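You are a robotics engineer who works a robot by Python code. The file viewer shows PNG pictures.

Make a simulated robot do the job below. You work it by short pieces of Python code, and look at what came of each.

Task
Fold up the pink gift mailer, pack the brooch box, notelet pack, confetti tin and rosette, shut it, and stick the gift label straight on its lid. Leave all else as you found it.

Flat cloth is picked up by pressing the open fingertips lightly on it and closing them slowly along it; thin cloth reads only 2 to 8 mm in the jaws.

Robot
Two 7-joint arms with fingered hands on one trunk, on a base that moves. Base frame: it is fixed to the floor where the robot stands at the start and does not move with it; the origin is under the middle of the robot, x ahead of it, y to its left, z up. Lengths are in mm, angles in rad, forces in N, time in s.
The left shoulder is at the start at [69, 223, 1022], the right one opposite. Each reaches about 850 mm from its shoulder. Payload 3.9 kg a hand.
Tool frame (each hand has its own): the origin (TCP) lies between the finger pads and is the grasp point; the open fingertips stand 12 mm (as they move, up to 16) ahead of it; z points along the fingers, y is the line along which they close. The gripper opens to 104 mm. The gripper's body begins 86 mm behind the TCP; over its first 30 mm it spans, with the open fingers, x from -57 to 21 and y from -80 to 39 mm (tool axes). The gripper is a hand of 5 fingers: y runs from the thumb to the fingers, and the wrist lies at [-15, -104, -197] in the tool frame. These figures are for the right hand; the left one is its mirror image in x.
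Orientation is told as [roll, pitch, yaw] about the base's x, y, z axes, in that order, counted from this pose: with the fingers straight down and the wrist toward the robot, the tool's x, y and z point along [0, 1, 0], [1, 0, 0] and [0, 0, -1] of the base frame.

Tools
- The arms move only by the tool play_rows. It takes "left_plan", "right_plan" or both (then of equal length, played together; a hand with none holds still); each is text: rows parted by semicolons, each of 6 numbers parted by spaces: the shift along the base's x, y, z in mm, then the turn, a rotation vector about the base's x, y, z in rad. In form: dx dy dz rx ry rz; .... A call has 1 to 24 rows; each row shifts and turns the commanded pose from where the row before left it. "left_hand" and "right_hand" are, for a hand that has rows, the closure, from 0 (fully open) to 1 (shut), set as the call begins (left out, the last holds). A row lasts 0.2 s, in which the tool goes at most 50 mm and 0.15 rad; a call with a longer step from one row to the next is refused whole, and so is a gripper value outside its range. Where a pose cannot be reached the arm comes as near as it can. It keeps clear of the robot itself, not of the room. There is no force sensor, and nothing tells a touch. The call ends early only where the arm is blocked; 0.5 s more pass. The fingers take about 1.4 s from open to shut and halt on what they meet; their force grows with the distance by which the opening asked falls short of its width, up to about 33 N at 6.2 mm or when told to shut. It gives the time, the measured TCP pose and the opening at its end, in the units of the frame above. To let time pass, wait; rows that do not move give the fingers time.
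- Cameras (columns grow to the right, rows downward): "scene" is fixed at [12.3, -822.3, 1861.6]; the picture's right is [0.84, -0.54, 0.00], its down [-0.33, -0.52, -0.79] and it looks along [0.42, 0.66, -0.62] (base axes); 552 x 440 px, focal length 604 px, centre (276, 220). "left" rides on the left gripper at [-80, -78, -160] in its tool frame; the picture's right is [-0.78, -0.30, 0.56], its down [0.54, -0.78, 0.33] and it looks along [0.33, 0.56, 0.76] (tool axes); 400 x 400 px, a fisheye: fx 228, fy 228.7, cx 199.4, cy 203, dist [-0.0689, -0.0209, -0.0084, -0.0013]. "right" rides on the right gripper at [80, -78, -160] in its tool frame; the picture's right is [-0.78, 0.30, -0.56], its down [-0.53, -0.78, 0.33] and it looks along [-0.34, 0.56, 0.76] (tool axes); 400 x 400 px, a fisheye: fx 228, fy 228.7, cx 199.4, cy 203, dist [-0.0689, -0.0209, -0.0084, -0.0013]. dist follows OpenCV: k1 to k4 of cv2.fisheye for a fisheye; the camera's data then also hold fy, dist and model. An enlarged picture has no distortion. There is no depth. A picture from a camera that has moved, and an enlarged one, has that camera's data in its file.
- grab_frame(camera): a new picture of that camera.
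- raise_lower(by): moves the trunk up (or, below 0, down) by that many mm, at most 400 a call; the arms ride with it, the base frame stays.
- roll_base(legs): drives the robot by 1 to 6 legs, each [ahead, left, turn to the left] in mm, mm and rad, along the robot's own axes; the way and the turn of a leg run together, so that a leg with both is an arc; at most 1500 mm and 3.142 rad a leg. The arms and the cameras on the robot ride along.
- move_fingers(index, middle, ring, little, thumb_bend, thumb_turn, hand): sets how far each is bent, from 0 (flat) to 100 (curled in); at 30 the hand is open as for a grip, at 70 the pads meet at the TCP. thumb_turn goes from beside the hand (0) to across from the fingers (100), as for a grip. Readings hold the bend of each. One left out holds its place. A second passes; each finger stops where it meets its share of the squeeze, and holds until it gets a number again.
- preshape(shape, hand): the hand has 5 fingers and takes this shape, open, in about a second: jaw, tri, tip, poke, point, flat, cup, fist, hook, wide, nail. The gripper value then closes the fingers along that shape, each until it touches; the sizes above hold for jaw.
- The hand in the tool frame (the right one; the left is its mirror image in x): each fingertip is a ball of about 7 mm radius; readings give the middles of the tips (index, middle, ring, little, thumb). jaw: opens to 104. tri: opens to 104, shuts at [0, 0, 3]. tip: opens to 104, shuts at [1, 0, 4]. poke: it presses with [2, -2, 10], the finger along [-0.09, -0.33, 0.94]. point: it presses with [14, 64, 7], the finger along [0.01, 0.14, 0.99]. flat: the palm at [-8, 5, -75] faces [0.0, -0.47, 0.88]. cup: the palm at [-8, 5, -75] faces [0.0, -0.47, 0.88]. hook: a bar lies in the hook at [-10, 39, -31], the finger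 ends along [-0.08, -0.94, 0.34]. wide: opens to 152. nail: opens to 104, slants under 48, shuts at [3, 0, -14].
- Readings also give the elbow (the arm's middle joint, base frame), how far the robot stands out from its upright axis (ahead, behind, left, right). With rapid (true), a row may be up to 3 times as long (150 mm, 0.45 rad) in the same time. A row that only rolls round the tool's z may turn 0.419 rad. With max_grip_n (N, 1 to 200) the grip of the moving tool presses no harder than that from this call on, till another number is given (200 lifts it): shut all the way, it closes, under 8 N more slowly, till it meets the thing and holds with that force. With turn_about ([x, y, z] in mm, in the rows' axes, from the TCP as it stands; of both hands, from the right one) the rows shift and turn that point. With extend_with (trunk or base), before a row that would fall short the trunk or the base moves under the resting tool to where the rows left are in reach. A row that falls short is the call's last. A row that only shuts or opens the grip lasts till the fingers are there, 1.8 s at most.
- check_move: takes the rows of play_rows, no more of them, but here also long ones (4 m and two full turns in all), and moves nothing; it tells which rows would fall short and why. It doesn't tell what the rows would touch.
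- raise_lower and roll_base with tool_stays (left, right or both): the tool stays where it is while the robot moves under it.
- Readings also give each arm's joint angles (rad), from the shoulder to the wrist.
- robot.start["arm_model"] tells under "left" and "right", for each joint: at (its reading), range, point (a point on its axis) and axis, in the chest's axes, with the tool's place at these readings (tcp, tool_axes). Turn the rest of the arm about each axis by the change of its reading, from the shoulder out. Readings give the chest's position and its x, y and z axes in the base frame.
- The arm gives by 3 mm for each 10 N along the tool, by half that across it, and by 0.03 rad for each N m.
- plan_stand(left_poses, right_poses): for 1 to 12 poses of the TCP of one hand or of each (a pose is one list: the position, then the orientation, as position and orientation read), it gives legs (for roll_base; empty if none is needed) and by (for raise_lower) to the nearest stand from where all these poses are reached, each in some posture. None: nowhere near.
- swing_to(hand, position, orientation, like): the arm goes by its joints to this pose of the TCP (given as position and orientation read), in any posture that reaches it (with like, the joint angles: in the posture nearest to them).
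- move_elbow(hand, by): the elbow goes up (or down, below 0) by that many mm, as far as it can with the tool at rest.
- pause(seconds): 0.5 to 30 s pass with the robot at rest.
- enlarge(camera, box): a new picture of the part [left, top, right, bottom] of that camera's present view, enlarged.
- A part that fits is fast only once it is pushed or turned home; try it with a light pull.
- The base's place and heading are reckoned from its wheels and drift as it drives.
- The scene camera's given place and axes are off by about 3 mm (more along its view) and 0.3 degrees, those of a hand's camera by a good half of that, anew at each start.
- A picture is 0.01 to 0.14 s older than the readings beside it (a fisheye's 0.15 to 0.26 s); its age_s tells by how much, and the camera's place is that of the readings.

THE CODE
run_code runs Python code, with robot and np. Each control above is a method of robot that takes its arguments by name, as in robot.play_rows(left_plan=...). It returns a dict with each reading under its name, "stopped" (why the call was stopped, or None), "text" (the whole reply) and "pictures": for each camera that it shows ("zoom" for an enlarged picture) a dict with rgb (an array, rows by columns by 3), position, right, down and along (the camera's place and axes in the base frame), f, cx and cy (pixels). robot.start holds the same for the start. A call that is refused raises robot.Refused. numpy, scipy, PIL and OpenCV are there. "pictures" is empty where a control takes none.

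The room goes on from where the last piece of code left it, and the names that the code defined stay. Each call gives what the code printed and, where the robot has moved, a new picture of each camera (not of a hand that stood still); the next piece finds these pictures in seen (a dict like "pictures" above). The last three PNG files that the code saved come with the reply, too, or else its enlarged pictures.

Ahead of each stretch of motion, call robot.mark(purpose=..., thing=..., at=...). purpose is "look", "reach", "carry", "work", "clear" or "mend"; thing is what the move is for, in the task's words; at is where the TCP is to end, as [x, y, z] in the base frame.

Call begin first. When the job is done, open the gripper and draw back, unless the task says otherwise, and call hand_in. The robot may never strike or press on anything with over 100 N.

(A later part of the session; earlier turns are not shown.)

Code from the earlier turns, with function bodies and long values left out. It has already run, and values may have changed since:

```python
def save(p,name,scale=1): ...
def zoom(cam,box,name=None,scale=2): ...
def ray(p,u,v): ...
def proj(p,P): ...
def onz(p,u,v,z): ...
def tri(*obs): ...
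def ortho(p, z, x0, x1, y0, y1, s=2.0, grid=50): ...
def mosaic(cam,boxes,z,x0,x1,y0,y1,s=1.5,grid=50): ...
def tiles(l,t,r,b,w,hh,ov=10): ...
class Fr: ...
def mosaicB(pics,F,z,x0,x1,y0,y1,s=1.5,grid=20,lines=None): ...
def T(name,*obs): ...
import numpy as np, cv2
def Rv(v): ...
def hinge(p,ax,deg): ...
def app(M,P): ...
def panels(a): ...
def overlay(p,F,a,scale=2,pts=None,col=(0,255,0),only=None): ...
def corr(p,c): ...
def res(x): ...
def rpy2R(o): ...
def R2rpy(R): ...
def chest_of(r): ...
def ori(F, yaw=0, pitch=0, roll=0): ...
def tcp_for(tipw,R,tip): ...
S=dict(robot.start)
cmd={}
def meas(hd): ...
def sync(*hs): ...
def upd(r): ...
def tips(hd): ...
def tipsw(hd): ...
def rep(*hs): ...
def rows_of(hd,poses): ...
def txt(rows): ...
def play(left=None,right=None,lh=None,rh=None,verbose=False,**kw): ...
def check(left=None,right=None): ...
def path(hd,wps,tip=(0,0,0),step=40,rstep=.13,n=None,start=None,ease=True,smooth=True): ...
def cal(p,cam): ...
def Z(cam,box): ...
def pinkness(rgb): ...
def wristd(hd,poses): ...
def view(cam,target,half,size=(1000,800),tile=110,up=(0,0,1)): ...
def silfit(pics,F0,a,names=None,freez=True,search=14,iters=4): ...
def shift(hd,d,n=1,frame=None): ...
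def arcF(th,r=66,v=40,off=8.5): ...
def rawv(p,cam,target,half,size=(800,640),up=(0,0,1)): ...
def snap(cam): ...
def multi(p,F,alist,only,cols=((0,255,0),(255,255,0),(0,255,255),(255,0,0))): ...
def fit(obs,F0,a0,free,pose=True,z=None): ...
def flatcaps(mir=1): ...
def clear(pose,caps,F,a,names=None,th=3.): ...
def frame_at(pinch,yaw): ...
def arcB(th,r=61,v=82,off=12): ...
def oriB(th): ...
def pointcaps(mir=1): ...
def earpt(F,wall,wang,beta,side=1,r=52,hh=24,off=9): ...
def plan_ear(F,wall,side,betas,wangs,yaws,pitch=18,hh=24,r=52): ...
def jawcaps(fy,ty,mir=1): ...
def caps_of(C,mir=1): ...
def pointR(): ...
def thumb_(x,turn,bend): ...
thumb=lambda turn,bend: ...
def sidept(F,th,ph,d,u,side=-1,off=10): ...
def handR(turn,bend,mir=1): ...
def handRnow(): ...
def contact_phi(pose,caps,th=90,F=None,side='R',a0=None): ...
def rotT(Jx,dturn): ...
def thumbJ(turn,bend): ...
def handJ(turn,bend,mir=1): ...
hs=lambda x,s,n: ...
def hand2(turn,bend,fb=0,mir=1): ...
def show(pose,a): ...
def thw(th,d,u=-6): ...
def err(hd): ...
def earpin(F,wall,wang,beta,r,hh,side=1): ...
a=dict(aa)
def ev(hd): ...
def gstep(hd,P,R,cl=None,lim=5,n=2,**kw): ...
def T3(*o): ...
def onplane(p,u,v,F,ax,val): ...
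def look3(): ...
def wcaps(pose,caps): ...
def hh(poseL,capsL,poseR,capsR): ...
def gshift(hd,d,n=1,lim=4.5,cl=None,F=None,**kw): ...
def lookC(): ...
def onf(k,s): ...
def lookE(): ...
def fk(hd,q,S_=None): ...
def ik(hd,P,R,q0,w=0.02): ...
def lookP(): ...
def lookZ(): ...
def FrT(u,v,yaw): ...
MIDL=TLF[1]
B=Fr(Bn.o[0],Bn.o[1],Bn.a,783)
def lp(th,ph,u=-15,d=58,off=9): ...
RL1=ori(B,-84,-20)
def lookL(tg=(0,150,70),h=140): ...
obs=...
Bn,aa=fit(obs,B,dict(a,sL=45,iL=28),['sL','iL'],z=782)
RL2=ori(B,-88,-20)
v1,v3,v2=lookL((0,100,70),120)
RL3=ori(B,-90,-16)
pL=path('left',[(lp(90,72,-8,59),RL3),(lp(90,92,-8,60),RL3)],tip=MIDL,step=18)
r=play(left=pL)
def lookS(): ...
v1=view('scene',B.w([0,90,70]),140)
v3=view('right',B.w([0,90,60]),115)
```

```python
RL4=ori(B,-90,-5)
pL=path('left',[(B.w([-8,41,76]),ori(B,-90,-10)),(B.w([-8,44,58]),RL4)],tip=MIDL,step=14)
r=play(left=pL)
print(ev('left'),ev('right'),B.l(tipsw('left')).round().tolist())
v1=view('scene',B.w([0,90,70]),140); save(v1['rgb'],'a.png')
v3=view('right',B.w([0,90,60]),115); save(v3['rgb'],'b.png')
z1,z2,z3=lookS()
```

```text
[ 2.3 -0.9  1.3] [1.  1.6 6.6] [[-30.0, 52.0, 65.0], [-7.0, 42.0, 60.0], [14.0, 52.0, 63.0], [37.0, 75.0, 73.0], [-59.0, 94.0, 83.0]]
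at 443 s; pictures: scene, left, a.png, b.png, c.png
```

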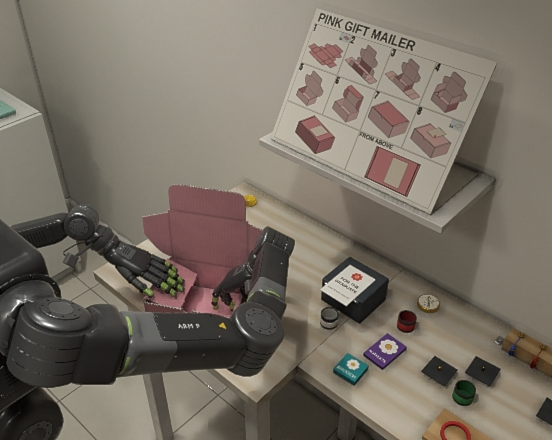

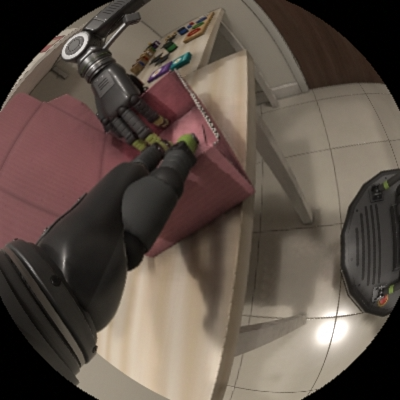

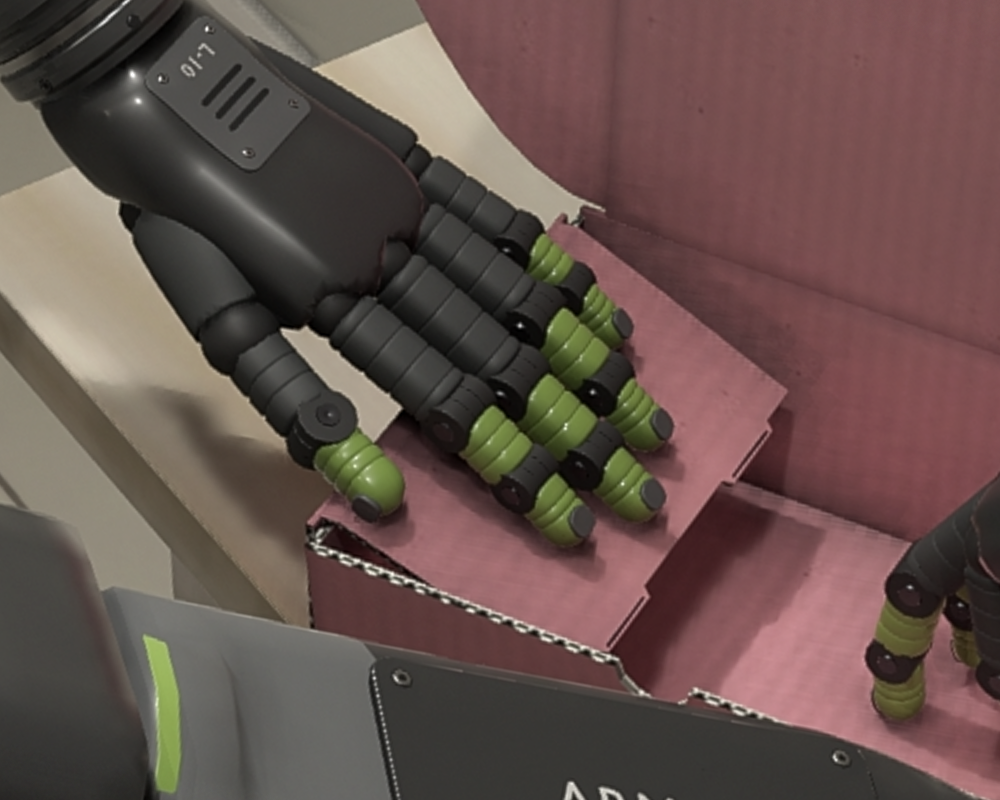

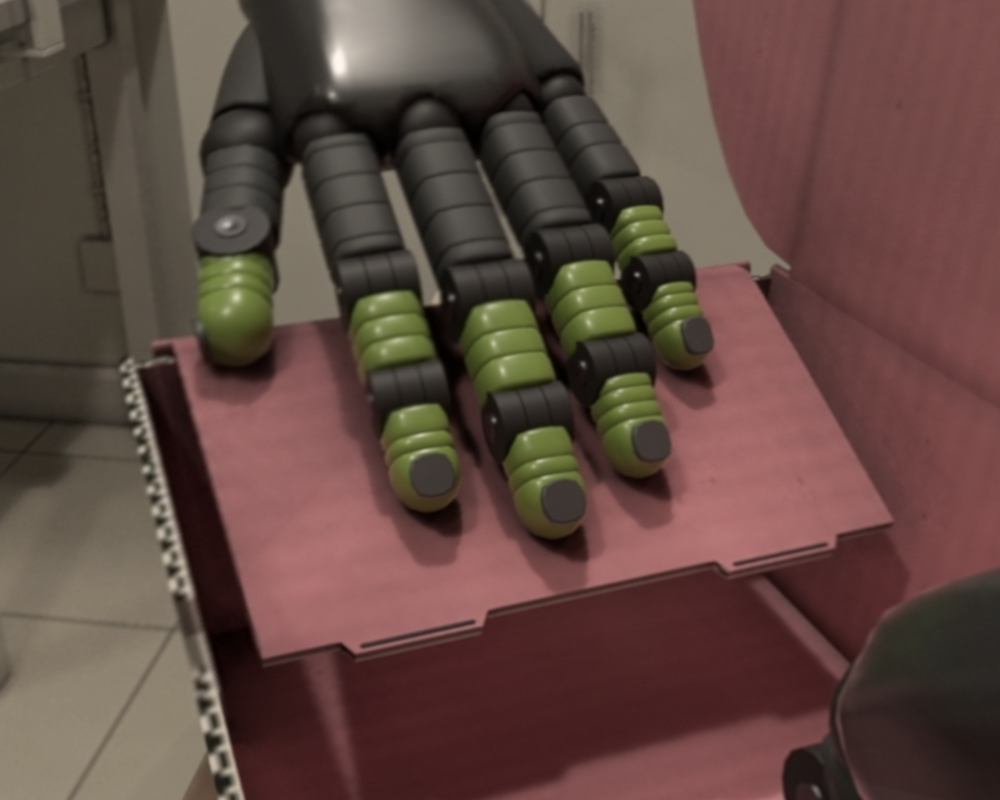

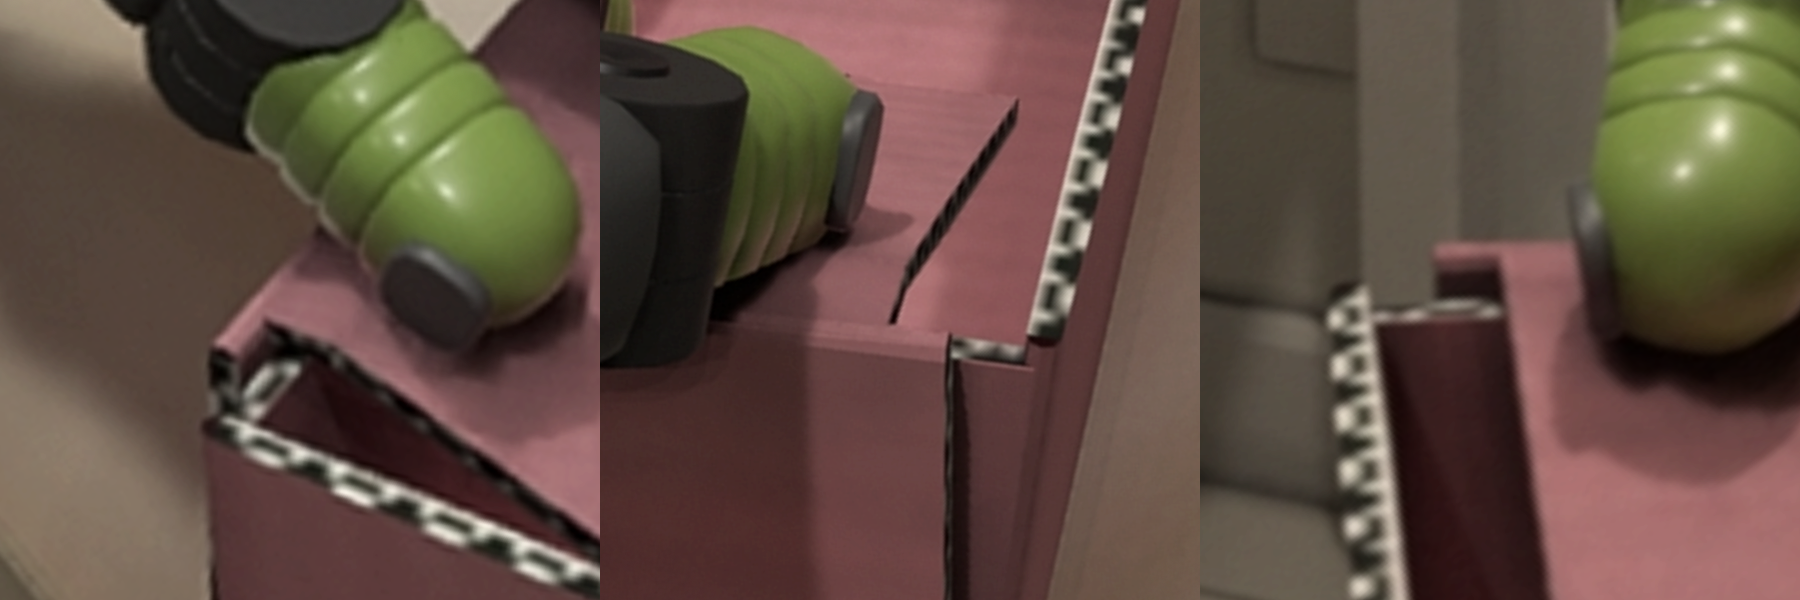

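```python
robot.mark(purpose="reach",thing="pink gift mailer, left side wall (jaw grip)",at=B.w([-10,249,54]).round().tolist())
RJ=ori(B,-90,-52)
PJ=B.w([-10,249,54])
pL=path('left',[(B.w([-8,46,92]),ori(B,-90,-14)),(B.w([-6,72,128]),ori(B,-90,-22)),(B.w([-3,130,145]),ori(B,-90,-36)),(PJ+RJ@MIDL,RJ)],tip=MIDL,step=38,rstep=.12)
print(len(pL),wristd('left',pL)); r=check(left=pL)
if 'every row' in r['text']:
    r=play(left=pL)
    r=upd(robot.preshape(shape='jaw',hand='left'))
print(ev('left'),ev('right'),B.l(tipsw('left')).round().tolist(),S['left_bend'])
v1,v3,v2=lookL((0,140,70),130)
```

```text
8 [374, 370, 362, 371, 387, 410, 435, 449]
every row is in reach
left fingertips at the last pose, as now bent (base frame): [[247.0, 270.0, 929.0], [271.0, 278.0, 932.0], [281.0, 300.0, 929.0], [281.0, 332.0, 918.0], [197.0, 282.0, 911.0]]
[ 0.9 -1.4 -0.6] [0.8 2.5 5.8] [[-16.0, 210.0, 99.0], [1.0, 206.0, 99.0], [19.0, 209.0, 106.0], [35.0, 227.0, 114.0], [-20.0, 277.0, 10.0]] [30.0, 28.0, 26.0, 25.0, 32.0, 89.0]
at 446 s; pictures: scene, left, a.png, b.png, c.png
```

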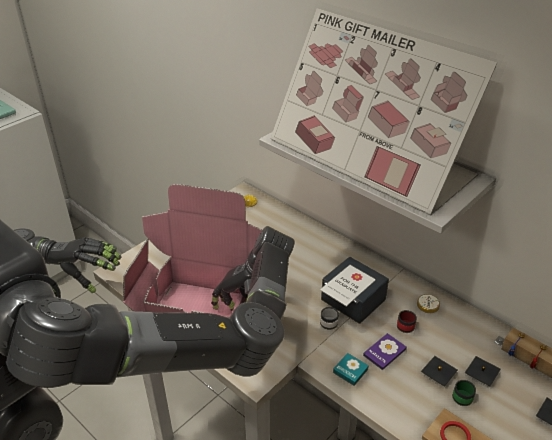

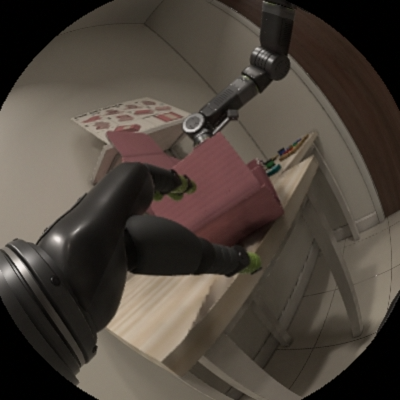

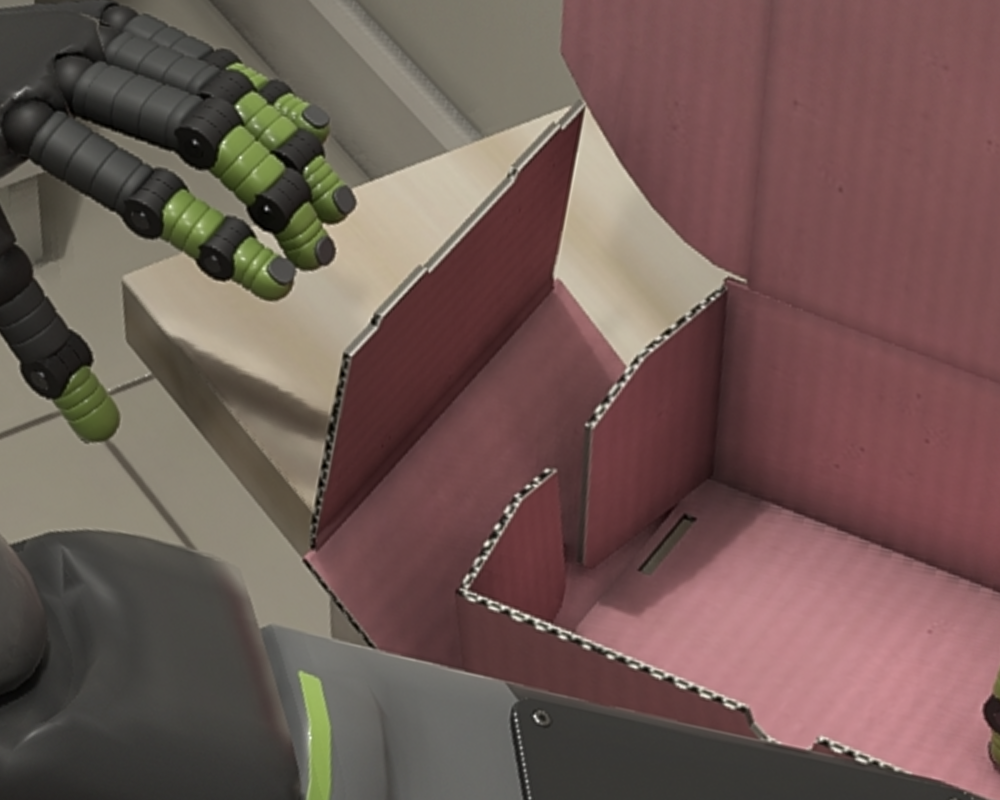

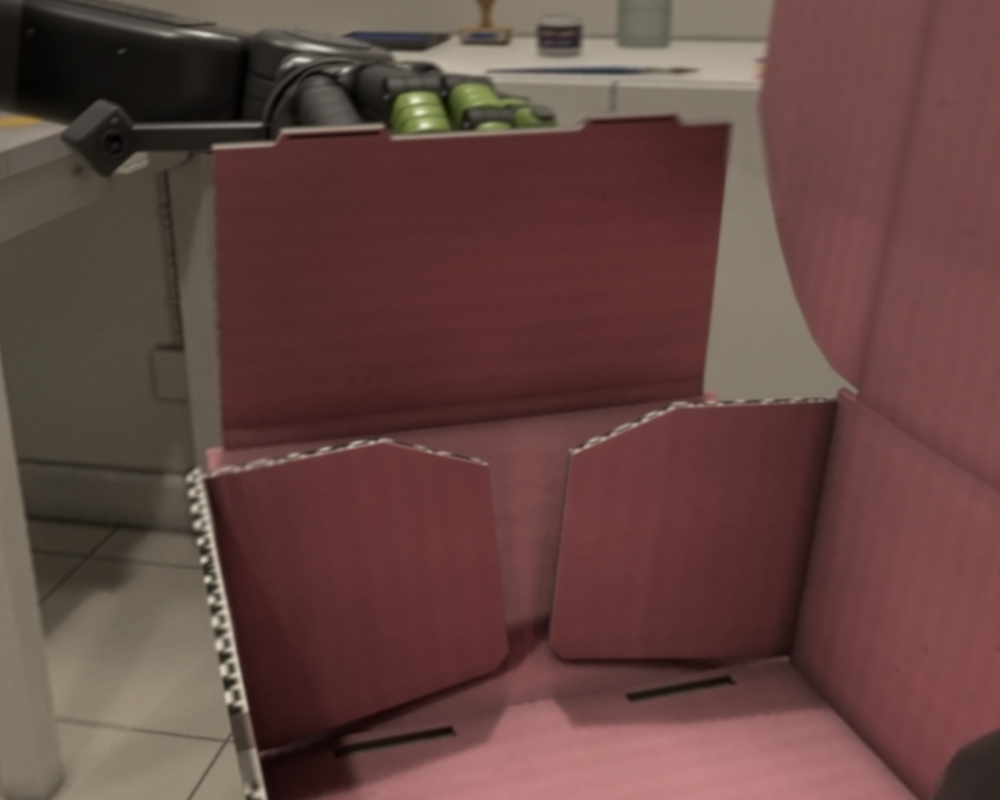

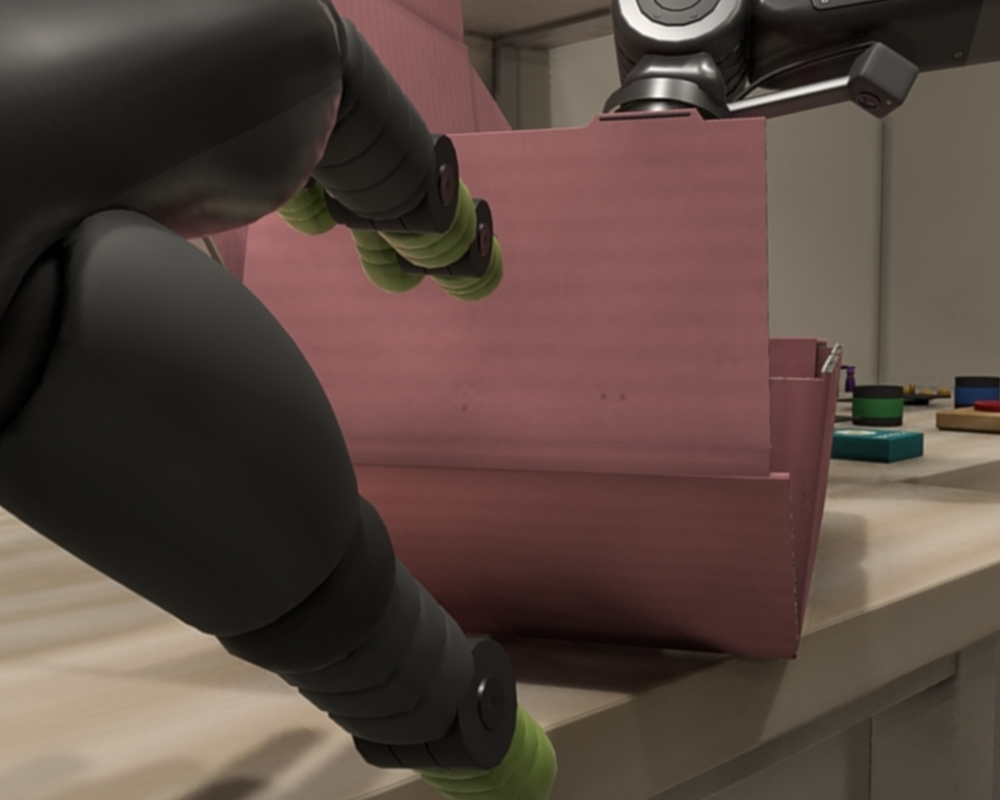

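```python
import inspect
ps={c:robot.grab_frame(camera=c)['pictures'][c] for c in ['scene','left','right']}
from PIL import Image
W=Image.new('RGB',(552+800,440))
W.paste(Image.fromarray(ps['scene']['rgb']),(0,0));W.paste(Image.fromarray(ps['left']['rgb']),(552,0));W.paste(Image.fromarray(ps['right']['rgb']),(952,0))
W.save('all.png')
rep('left','right')
print(a)
```

```text
left TCP(T) [-174.   216.2   54.4] err [ 0.9 -1.4 -0.6] rot mrad [ 4.9 -1.6 -2.1] gap 97.7 q [-0.32, 0.57, 0.09, 1.69, 2.22, -1.1, -1.77] elbow [-558.   401.8  168.2]
    tips(T) [[-161.3, 180.1, 99.9], [-144.8, 184.6, 100.3], [-130.7, 195.2, 107.2], [-125.3, 219.1, 115.2], [-196.6, 237.5, 10.8]] bend [30.0, 28.0, 26.0, 25.0, 32.0, 89.0]
right TCP(T) [ -1.7 -93.   23.3] err [0.8 2.5 5.8] rot mrad [ 59.3   0.  -13.4] gap 4.4 q [1.07, 0.38, -1.26, 1.09, 1.58, -1.31, -1.42] elbow [-207.3 -324.3  283.6]
    tips(T) [[-9.8, -87.3, 19.5], [-28.8, -26.1, 8.4], [-2.3, -26.6, 14.8], [31.2, -66.1, 34.2], [5.0, -98.8, 23.1]] bend [70.0, 21.0, 29.0, 68.0, 68.0, 100.0]
{'front': np.float64(84.0992338278034), 'back': np.float64(84.51172765951155), 'ebL': np.float64(80.88125266481171), 'efL': np.float64(79.09162886763876), 'lid': np.float64(-0.5433532625107865), 'efR': 89, 'ebR': 89, 'sR': 90, 'iR': 180, 'sL': np.float64(52.77985931348889), 'iL': np.float64(12.34384595539447)}
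at 446 s; pictures: all.png
```

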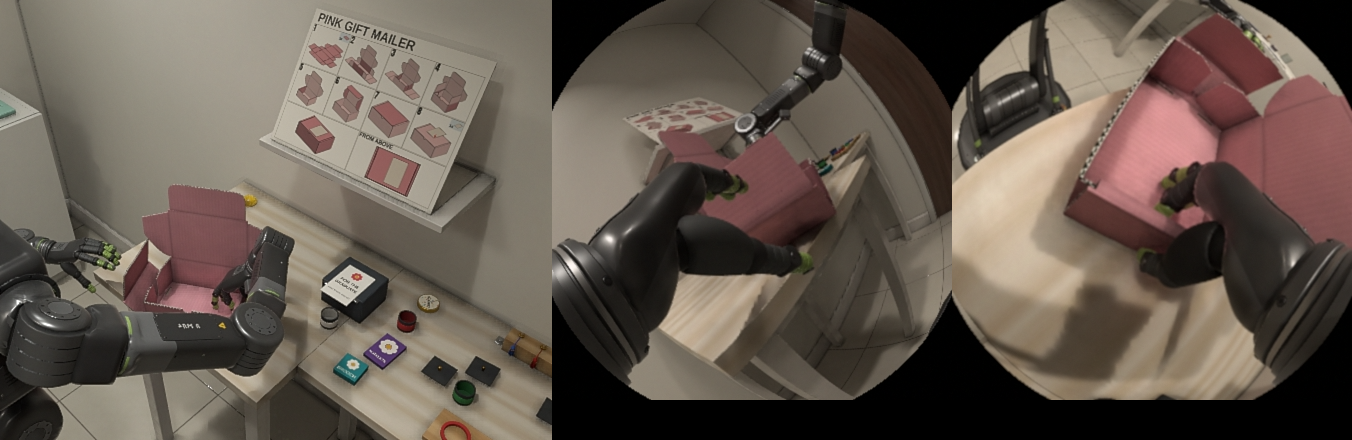

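```python
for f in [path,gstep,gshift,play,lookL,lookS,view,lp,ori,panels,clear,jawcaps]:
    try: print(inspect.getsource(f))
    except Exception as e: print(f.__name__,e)
lookL()
print(B.l(cmd['left'][0]))
```

```text
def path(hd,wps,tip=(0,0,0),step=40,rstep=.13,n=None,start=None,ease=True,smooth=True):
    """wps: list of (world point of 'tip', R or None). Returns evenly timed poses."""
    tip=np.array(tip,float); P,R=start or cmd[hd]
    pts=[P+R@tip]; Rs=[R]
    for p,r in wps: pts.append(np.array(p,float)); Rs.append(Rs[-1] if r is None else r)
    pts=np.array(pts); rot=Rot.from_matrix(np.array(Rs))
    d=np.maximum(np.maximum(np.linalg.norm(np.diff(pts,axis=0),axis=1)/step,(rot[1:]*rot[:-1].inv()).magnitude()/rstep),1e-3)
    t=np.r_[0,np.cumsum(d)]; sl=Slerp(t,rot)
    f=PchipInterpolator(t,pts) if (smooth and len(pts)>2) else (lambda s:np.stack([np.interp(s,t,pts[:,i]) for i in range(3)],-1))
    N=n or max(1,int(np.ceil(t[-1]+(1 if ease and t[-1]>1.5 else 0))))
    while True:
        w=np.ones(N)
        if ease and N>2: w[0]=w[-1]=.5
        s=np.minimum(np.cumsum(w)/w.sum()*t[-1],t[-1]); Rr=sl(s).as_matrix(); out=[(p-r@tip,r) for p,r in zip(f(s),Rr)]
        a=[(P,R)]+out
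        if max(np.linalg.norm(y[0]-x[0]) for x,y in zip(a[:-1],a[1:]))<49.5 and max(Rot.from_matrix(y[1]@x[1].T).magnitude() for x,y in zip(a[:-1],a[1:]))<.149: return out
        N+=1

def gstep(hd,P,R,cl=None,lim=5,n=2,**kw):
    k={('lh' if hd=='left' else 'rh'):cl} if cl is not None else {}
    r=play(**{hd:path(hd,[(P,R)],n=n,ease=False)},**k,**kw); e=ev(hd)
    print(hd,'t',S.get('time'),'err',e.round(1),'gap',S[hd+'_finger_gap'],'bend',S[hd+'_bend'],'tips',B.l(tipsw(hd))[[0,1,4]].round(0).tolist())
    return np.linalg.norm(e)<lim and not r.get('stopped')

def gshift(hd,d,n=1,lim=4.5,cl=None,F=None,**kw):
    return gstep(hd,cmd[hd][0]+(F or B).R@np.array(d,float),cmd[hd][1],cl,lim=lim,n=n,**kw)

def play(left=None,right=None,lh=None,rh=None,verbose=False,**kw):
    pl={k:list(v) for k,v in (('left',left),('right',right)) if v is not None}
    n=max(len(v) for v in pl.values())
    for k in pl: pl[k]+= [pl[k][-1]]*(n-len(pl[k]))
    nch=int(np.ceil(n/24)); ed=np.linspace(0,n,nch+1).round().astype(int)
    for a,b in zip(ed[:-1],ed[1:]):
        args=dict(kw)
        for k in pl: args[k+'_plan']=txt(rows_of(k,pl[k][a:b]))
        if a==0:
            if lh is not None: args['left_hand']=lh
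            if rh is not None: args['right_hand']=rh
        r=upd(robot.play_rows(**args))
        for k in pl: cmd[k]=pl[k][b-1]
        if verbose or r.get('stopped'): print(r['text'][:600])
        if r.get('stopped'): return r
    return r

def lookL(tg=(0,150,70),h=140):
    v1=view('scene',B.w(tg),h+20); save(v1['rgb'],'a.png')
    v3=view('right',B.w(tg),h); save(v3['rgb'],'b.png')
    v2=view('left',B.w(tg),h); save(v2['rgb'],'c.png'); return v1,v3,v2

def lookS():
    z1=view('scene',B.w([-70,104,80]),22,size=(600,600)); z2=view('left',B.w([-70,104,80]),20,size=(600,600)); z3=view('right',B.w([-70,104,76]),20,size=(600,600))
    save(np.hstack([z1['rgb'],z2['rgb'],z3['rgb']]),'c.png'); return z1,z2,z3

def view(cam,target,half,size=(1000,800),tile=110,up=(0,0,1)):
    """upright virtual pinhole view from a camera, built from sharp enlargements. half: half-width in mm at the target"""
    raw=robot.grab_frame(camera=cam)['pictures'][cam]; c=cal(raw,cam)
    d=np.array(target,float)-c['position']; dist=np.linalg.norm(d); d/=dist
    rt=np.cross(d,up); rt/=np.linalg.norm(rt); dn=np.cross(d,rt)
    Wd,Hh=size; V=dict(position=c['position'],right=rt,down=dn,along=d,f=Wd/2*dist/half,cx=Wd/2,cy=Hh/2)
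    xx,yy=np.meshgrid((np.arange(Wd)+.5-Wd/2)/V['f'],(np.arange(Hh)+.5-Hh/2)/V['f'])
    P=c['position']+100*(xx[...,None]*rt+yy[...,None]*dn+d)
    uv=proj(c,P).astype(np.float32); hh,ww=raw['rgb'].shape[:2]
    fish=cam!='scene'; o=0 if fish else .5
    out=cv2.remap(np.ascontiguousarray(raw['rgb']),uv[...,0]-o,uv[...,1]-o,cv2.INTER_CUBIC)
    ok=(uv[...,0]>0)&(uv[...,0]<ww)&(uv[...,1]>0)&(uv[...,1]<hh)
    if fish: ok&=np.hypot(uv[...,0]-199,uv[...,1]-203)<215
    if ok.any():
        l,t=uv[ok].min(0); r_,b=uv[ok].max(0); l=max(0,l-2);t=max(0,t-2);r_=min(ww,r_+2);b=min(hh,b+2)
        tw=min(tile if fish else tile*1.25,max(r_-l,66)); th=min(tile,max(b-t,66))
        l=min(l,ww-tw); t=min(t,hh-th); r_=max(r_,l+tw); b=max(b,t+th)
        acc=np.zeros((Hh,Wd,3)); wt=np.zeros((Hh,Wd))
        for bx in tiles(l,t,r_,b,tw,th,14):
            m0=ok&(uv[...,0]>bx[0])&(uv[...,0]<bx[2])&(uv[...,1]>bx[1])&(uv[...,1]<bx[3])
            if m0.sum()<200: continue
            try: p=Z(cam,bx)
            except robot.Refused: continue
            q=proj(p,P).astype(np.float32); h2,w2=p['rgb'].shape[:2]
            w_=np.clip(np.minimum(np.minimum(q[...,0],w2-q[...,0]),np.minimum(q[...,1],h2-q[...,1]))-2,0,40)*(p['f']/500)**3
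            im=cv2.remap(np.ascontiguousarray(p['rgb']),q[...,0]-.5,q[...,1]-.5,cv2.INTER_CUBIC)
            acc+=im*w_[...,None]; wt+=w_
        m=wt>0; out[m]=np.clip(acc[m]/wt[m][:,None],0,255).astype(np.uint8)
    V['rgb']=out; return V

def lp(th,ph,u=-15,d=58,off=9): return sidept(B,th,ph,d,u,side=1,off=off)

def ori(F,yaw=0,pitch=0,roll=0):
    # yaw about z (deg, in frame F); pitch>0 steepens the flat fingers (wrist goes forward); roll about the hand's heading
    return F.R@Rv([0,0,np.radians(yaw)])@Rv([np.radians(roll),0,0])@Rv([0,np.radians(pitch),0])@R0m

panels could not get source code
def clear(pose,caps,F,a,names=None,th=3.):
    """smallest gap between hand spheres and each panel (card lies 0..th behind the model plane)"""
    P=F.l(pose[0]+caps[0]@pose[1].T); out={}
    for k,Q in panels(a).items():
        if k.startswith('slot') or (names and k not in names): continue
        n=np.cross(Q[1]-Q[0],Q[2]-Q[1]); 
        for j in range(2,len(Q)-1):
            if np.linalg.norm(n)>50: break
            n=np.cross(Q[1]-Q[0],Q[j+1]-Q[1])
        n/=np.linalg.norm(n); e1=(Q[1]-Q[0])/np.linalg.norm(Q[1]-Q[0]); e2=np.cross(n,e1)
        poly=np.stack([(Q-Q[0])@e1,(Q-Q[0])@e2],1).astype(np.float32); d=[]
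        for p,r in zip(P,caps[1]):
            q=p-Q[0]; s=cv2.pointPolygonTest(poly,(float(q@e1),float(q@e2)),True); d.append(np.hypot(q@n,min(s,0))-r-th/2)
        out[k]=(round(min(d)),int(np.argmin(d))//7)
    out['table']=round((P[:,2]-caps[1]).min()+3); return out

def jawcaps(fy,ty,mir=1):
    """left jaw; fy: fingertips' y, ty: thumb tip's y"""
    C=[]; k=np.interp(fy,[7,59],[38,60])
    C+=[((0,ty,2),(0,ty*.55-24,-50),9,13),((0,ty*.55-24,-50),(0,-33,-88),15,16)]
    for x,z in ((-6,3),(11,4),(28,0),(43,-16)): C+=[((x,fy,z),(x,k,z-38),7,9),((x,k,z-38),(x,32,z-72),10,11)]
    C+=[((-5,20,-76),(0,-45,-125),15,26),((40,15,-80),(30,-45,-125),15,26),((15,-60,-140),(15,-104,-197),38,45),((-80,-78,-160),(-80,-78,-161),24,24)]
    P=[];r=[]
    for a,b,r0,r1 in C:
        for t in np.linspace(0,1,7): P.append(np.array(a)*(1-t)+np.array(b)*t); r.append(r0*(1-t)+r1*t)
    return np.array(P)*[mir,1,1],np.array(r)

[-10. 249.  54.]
at 446 s; pictures: a.png, b.png, c.png
```

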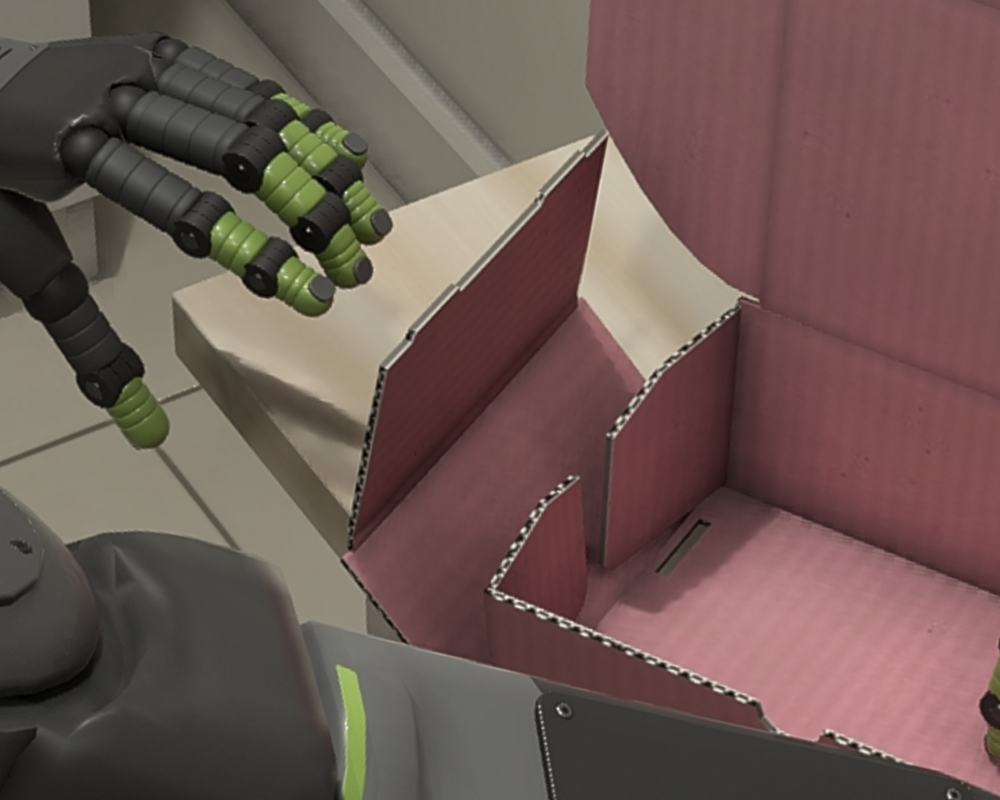

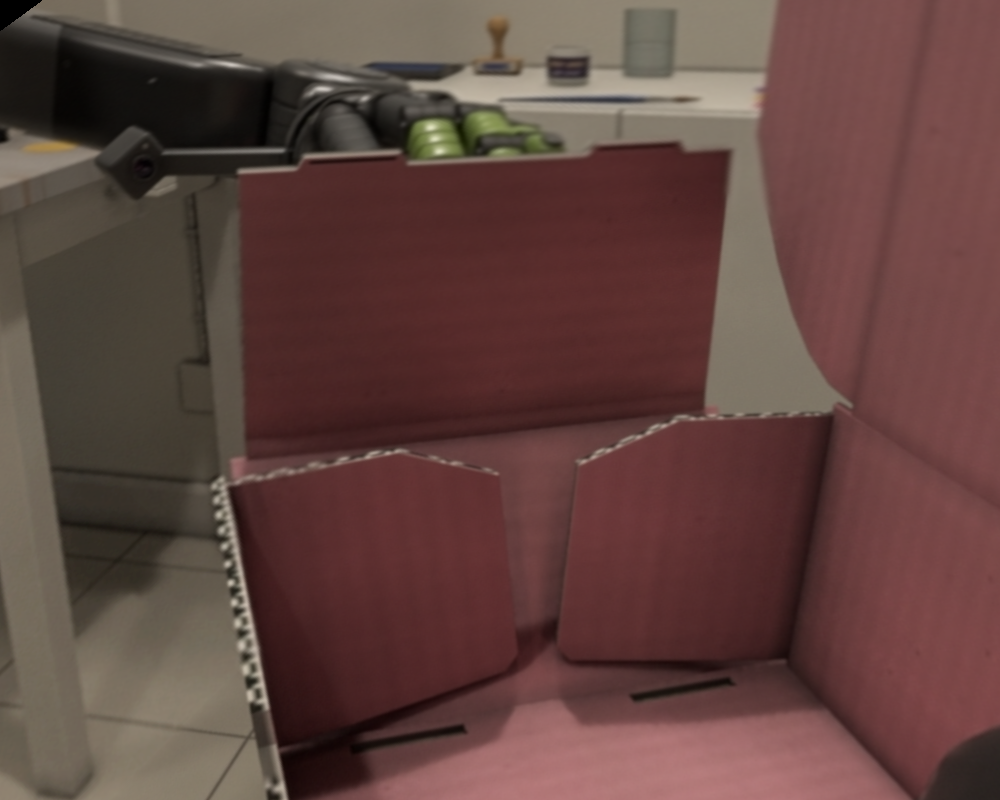

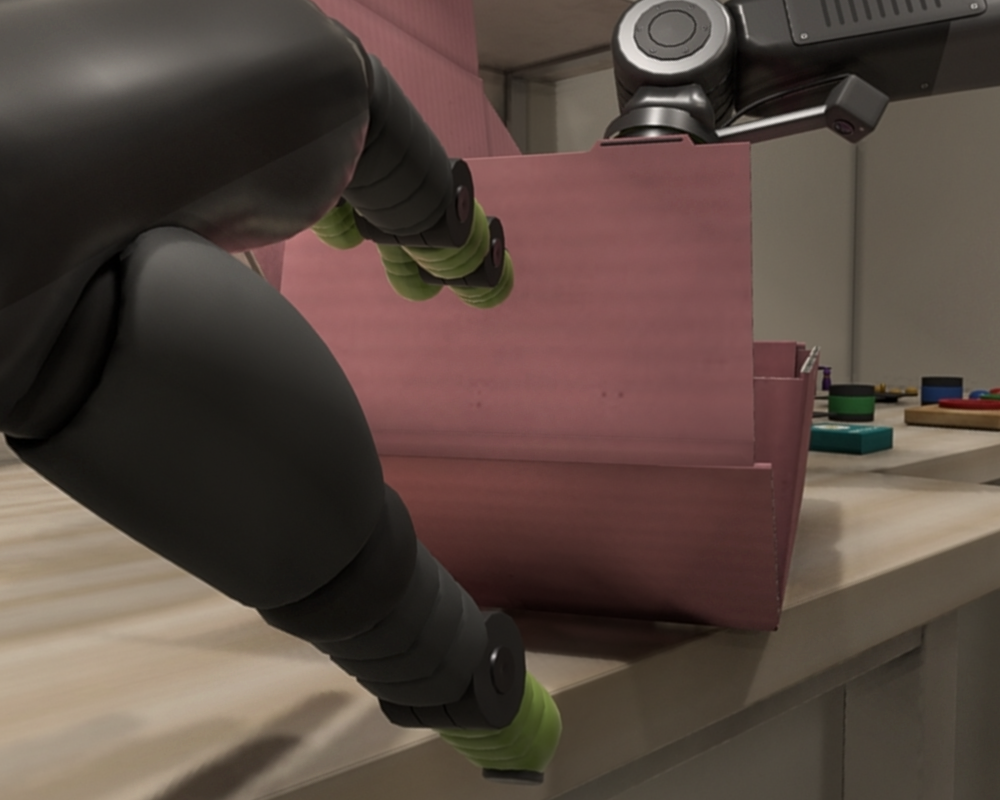

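```python
FT=np.array([2.5,36,3.5])
wp=[((180,102),-52),((132,118),-50),((90,119),-45)]
pl=path('left',[(B.w([-10,v,z]),ori(B,-90,p)) for (v,z),p in wp],tip=FT,step=14)
print(len(pl)); 
for P,R in pl: print(B.l(P+R@FT).round(0),B.l(P+R@np.array([0,-36,4])).round(0))
print(check(left=pl))
```

```text
12
[ -8. 218.  83.] [-10. 262.  26.]
[ -9. 207.  90.] [-11. 251.  33.]
[ -9. 195.  95.] [-12. 239.  38.]
[-10. 184. 100.] [-12. 228.  43.]
[-10. 172. 105.] [-13. 216.  49.]
[-10. 160. 111.] [-13. 205.  54.]
[-10. 147. 115.] [-13. 193.  59.]
[-10. 135. 118.] [-13. 181.  62.]
[-10. 122. 118.] [-12. 169.  64.]
[-10. 110. 119.] [-13. 158.  66.]
[-10.  97. 119.] [-13. 146.  67.]
[-10.  90. 119.] [-13. 141.  68.]
every row is in reach
left fingertips at the last pose, as now bent (base frame): [[342.0, 174.0, 918.0], [355.0, 185.0, 918.0], [366.0, 198.0, 922.0], [367.0, 221.0, 934.0], [288.0, 235.0, 837.0]]
{'stopped': None, 'text': 'every row is in reach\nleft fingertips at the last pose, as now bent (base frame): [[342.0, 174.0, 918.0], [355.0, 185.0, 918.0], [366.0, 198.0, 922.0], [367.0, 221.0, 934.0], [288.0, 235.0, 837.0]]', 'every row is in reach': '', 'left fingertips at the last pose, as now bent (base frame)': [[342.0, 174.0, 918.0], [355.0, 185.0, 918.0], [366.0, 198.0, 922.0], [367.0, 221.0, 934.0], [288.0, 235.0, 837.0]], 'pictures': {}}
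at 446 s; pictures: scene
```

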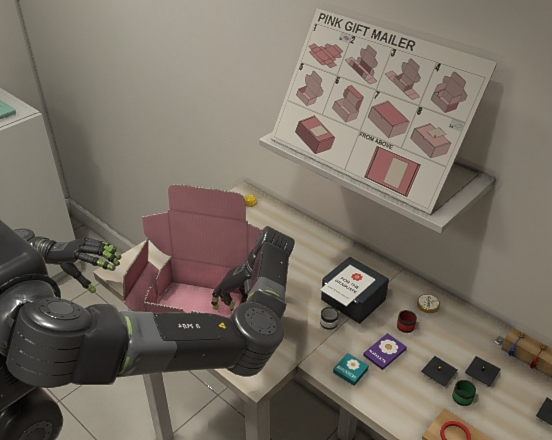

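```python
robot.mark(purpose='work',thing='gift mailer: left side wall',at=[float(x) for x in pl[-1][0]])
r=play(left=pl,lh=0.44,max_grip_n=18)
print(ev('left'),ev('right')); print(B.l(tipsw('left')).round(0))
lookL((0,115,80),120)
```

```text
[ 0.4 -0.4  0.7] [0.8 2.3 5.4]
[[-19.  90. 119.]
 [ -2.  89. 119.]
 [ 16.  90. 123.]
 [ 29.  98. 133.]
 [-13. 141.  68.]]
at 449 s; pictures: scene, left, a.png, b.png, c.png
```

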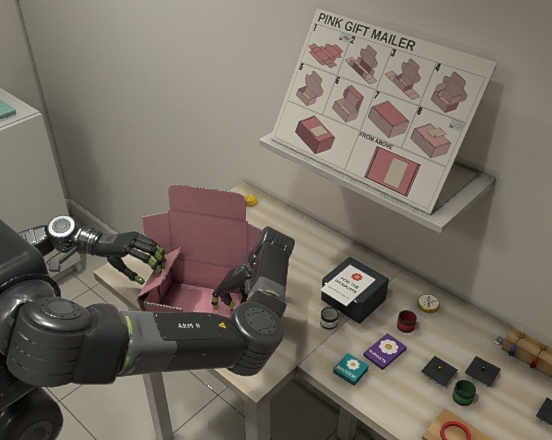

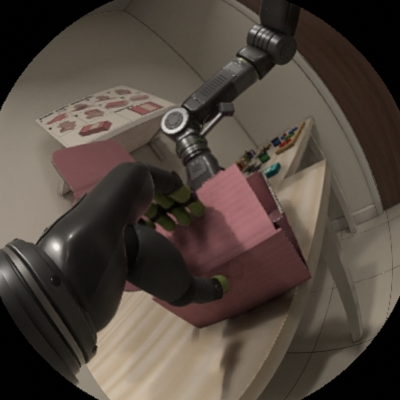

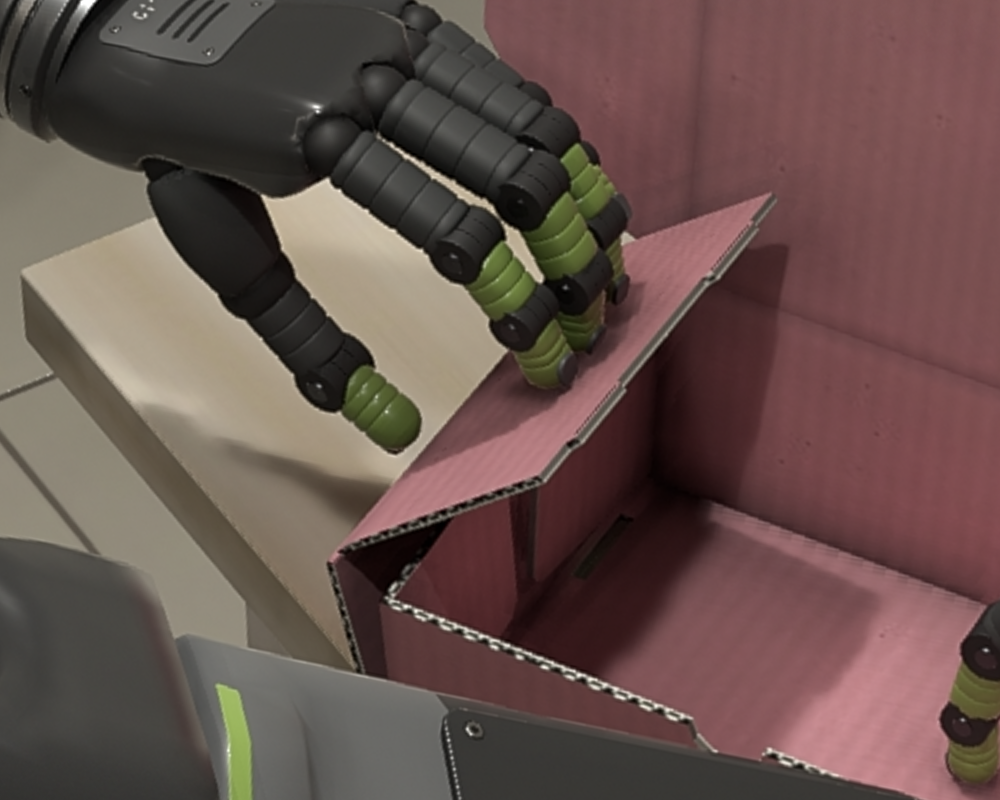

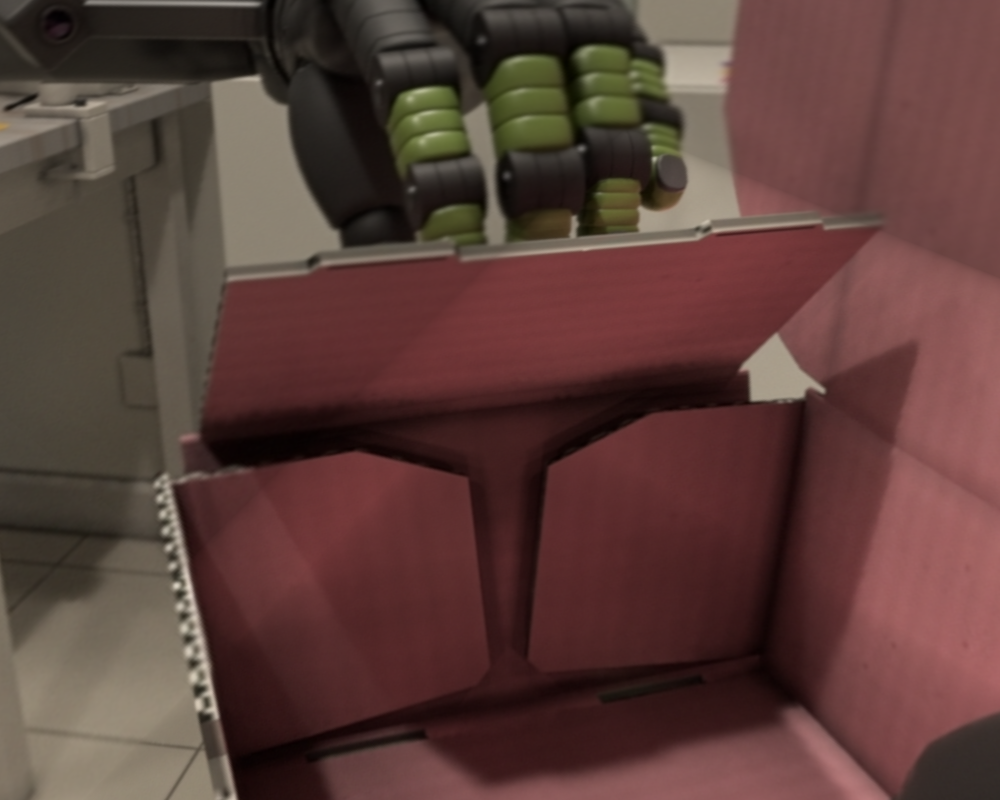

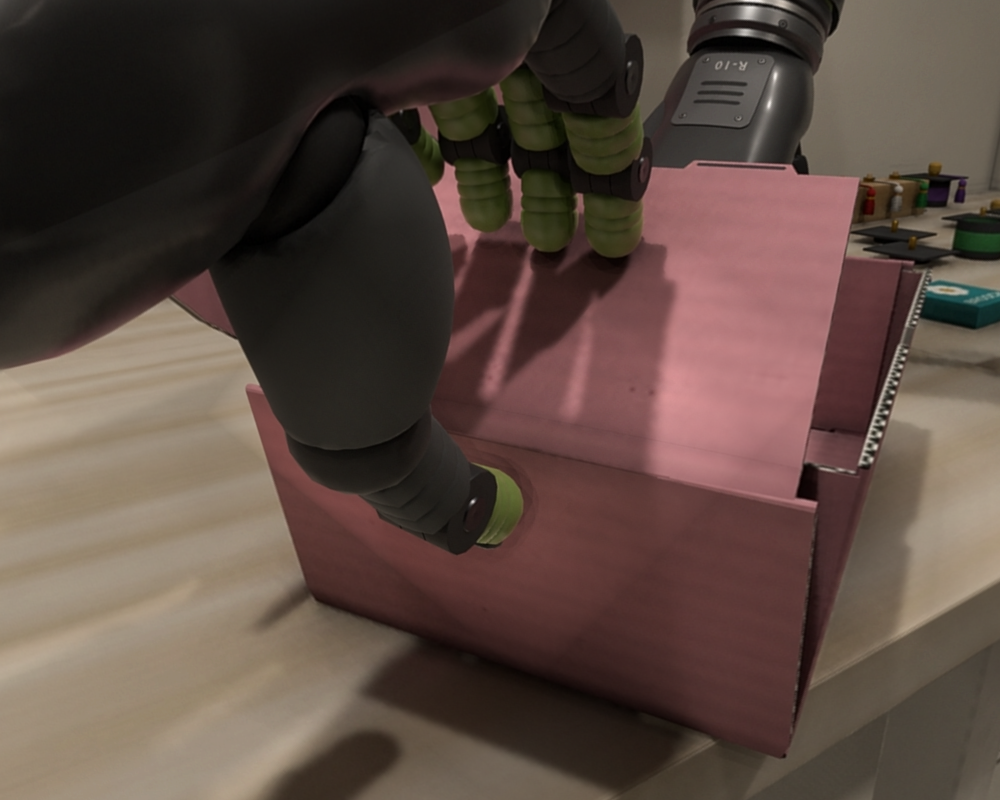

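```python
v2=view('left',B.w((0,115,80)),120)
print(onplane(v2,784,755,B,2,-3.5),onplane(v2,316,598,B,2,-3.5))
R=ori(B,-90,-40); P=tcp_for(B.w([-10,64,108.5]),R,FT)
print(B.l(P+R@np.array([0,-36,4])))
ok=gstep('left',P,R,n=3)
print(ev('right'))
lookL((0,105,70),110)
```

```text
[-73.9 105.   -3.5] [ 71.7 105.6  -3.5]
[-12.5 118.8  61.8]
left t None err [ 1.4 -0.6 -0.2] gap 59.2 bend [47.0, 47.0, 47.0, 47.0, 47.0, 100.0] tips [[-18.0, 63.0, 108.0], [-1.0, 62.0, 109.0], [-12.0, 119.0, 61.0]]
[0.9 2.3 5.3]
at 450 s; pictures: scene, left, a.png, b.png, c.png
```

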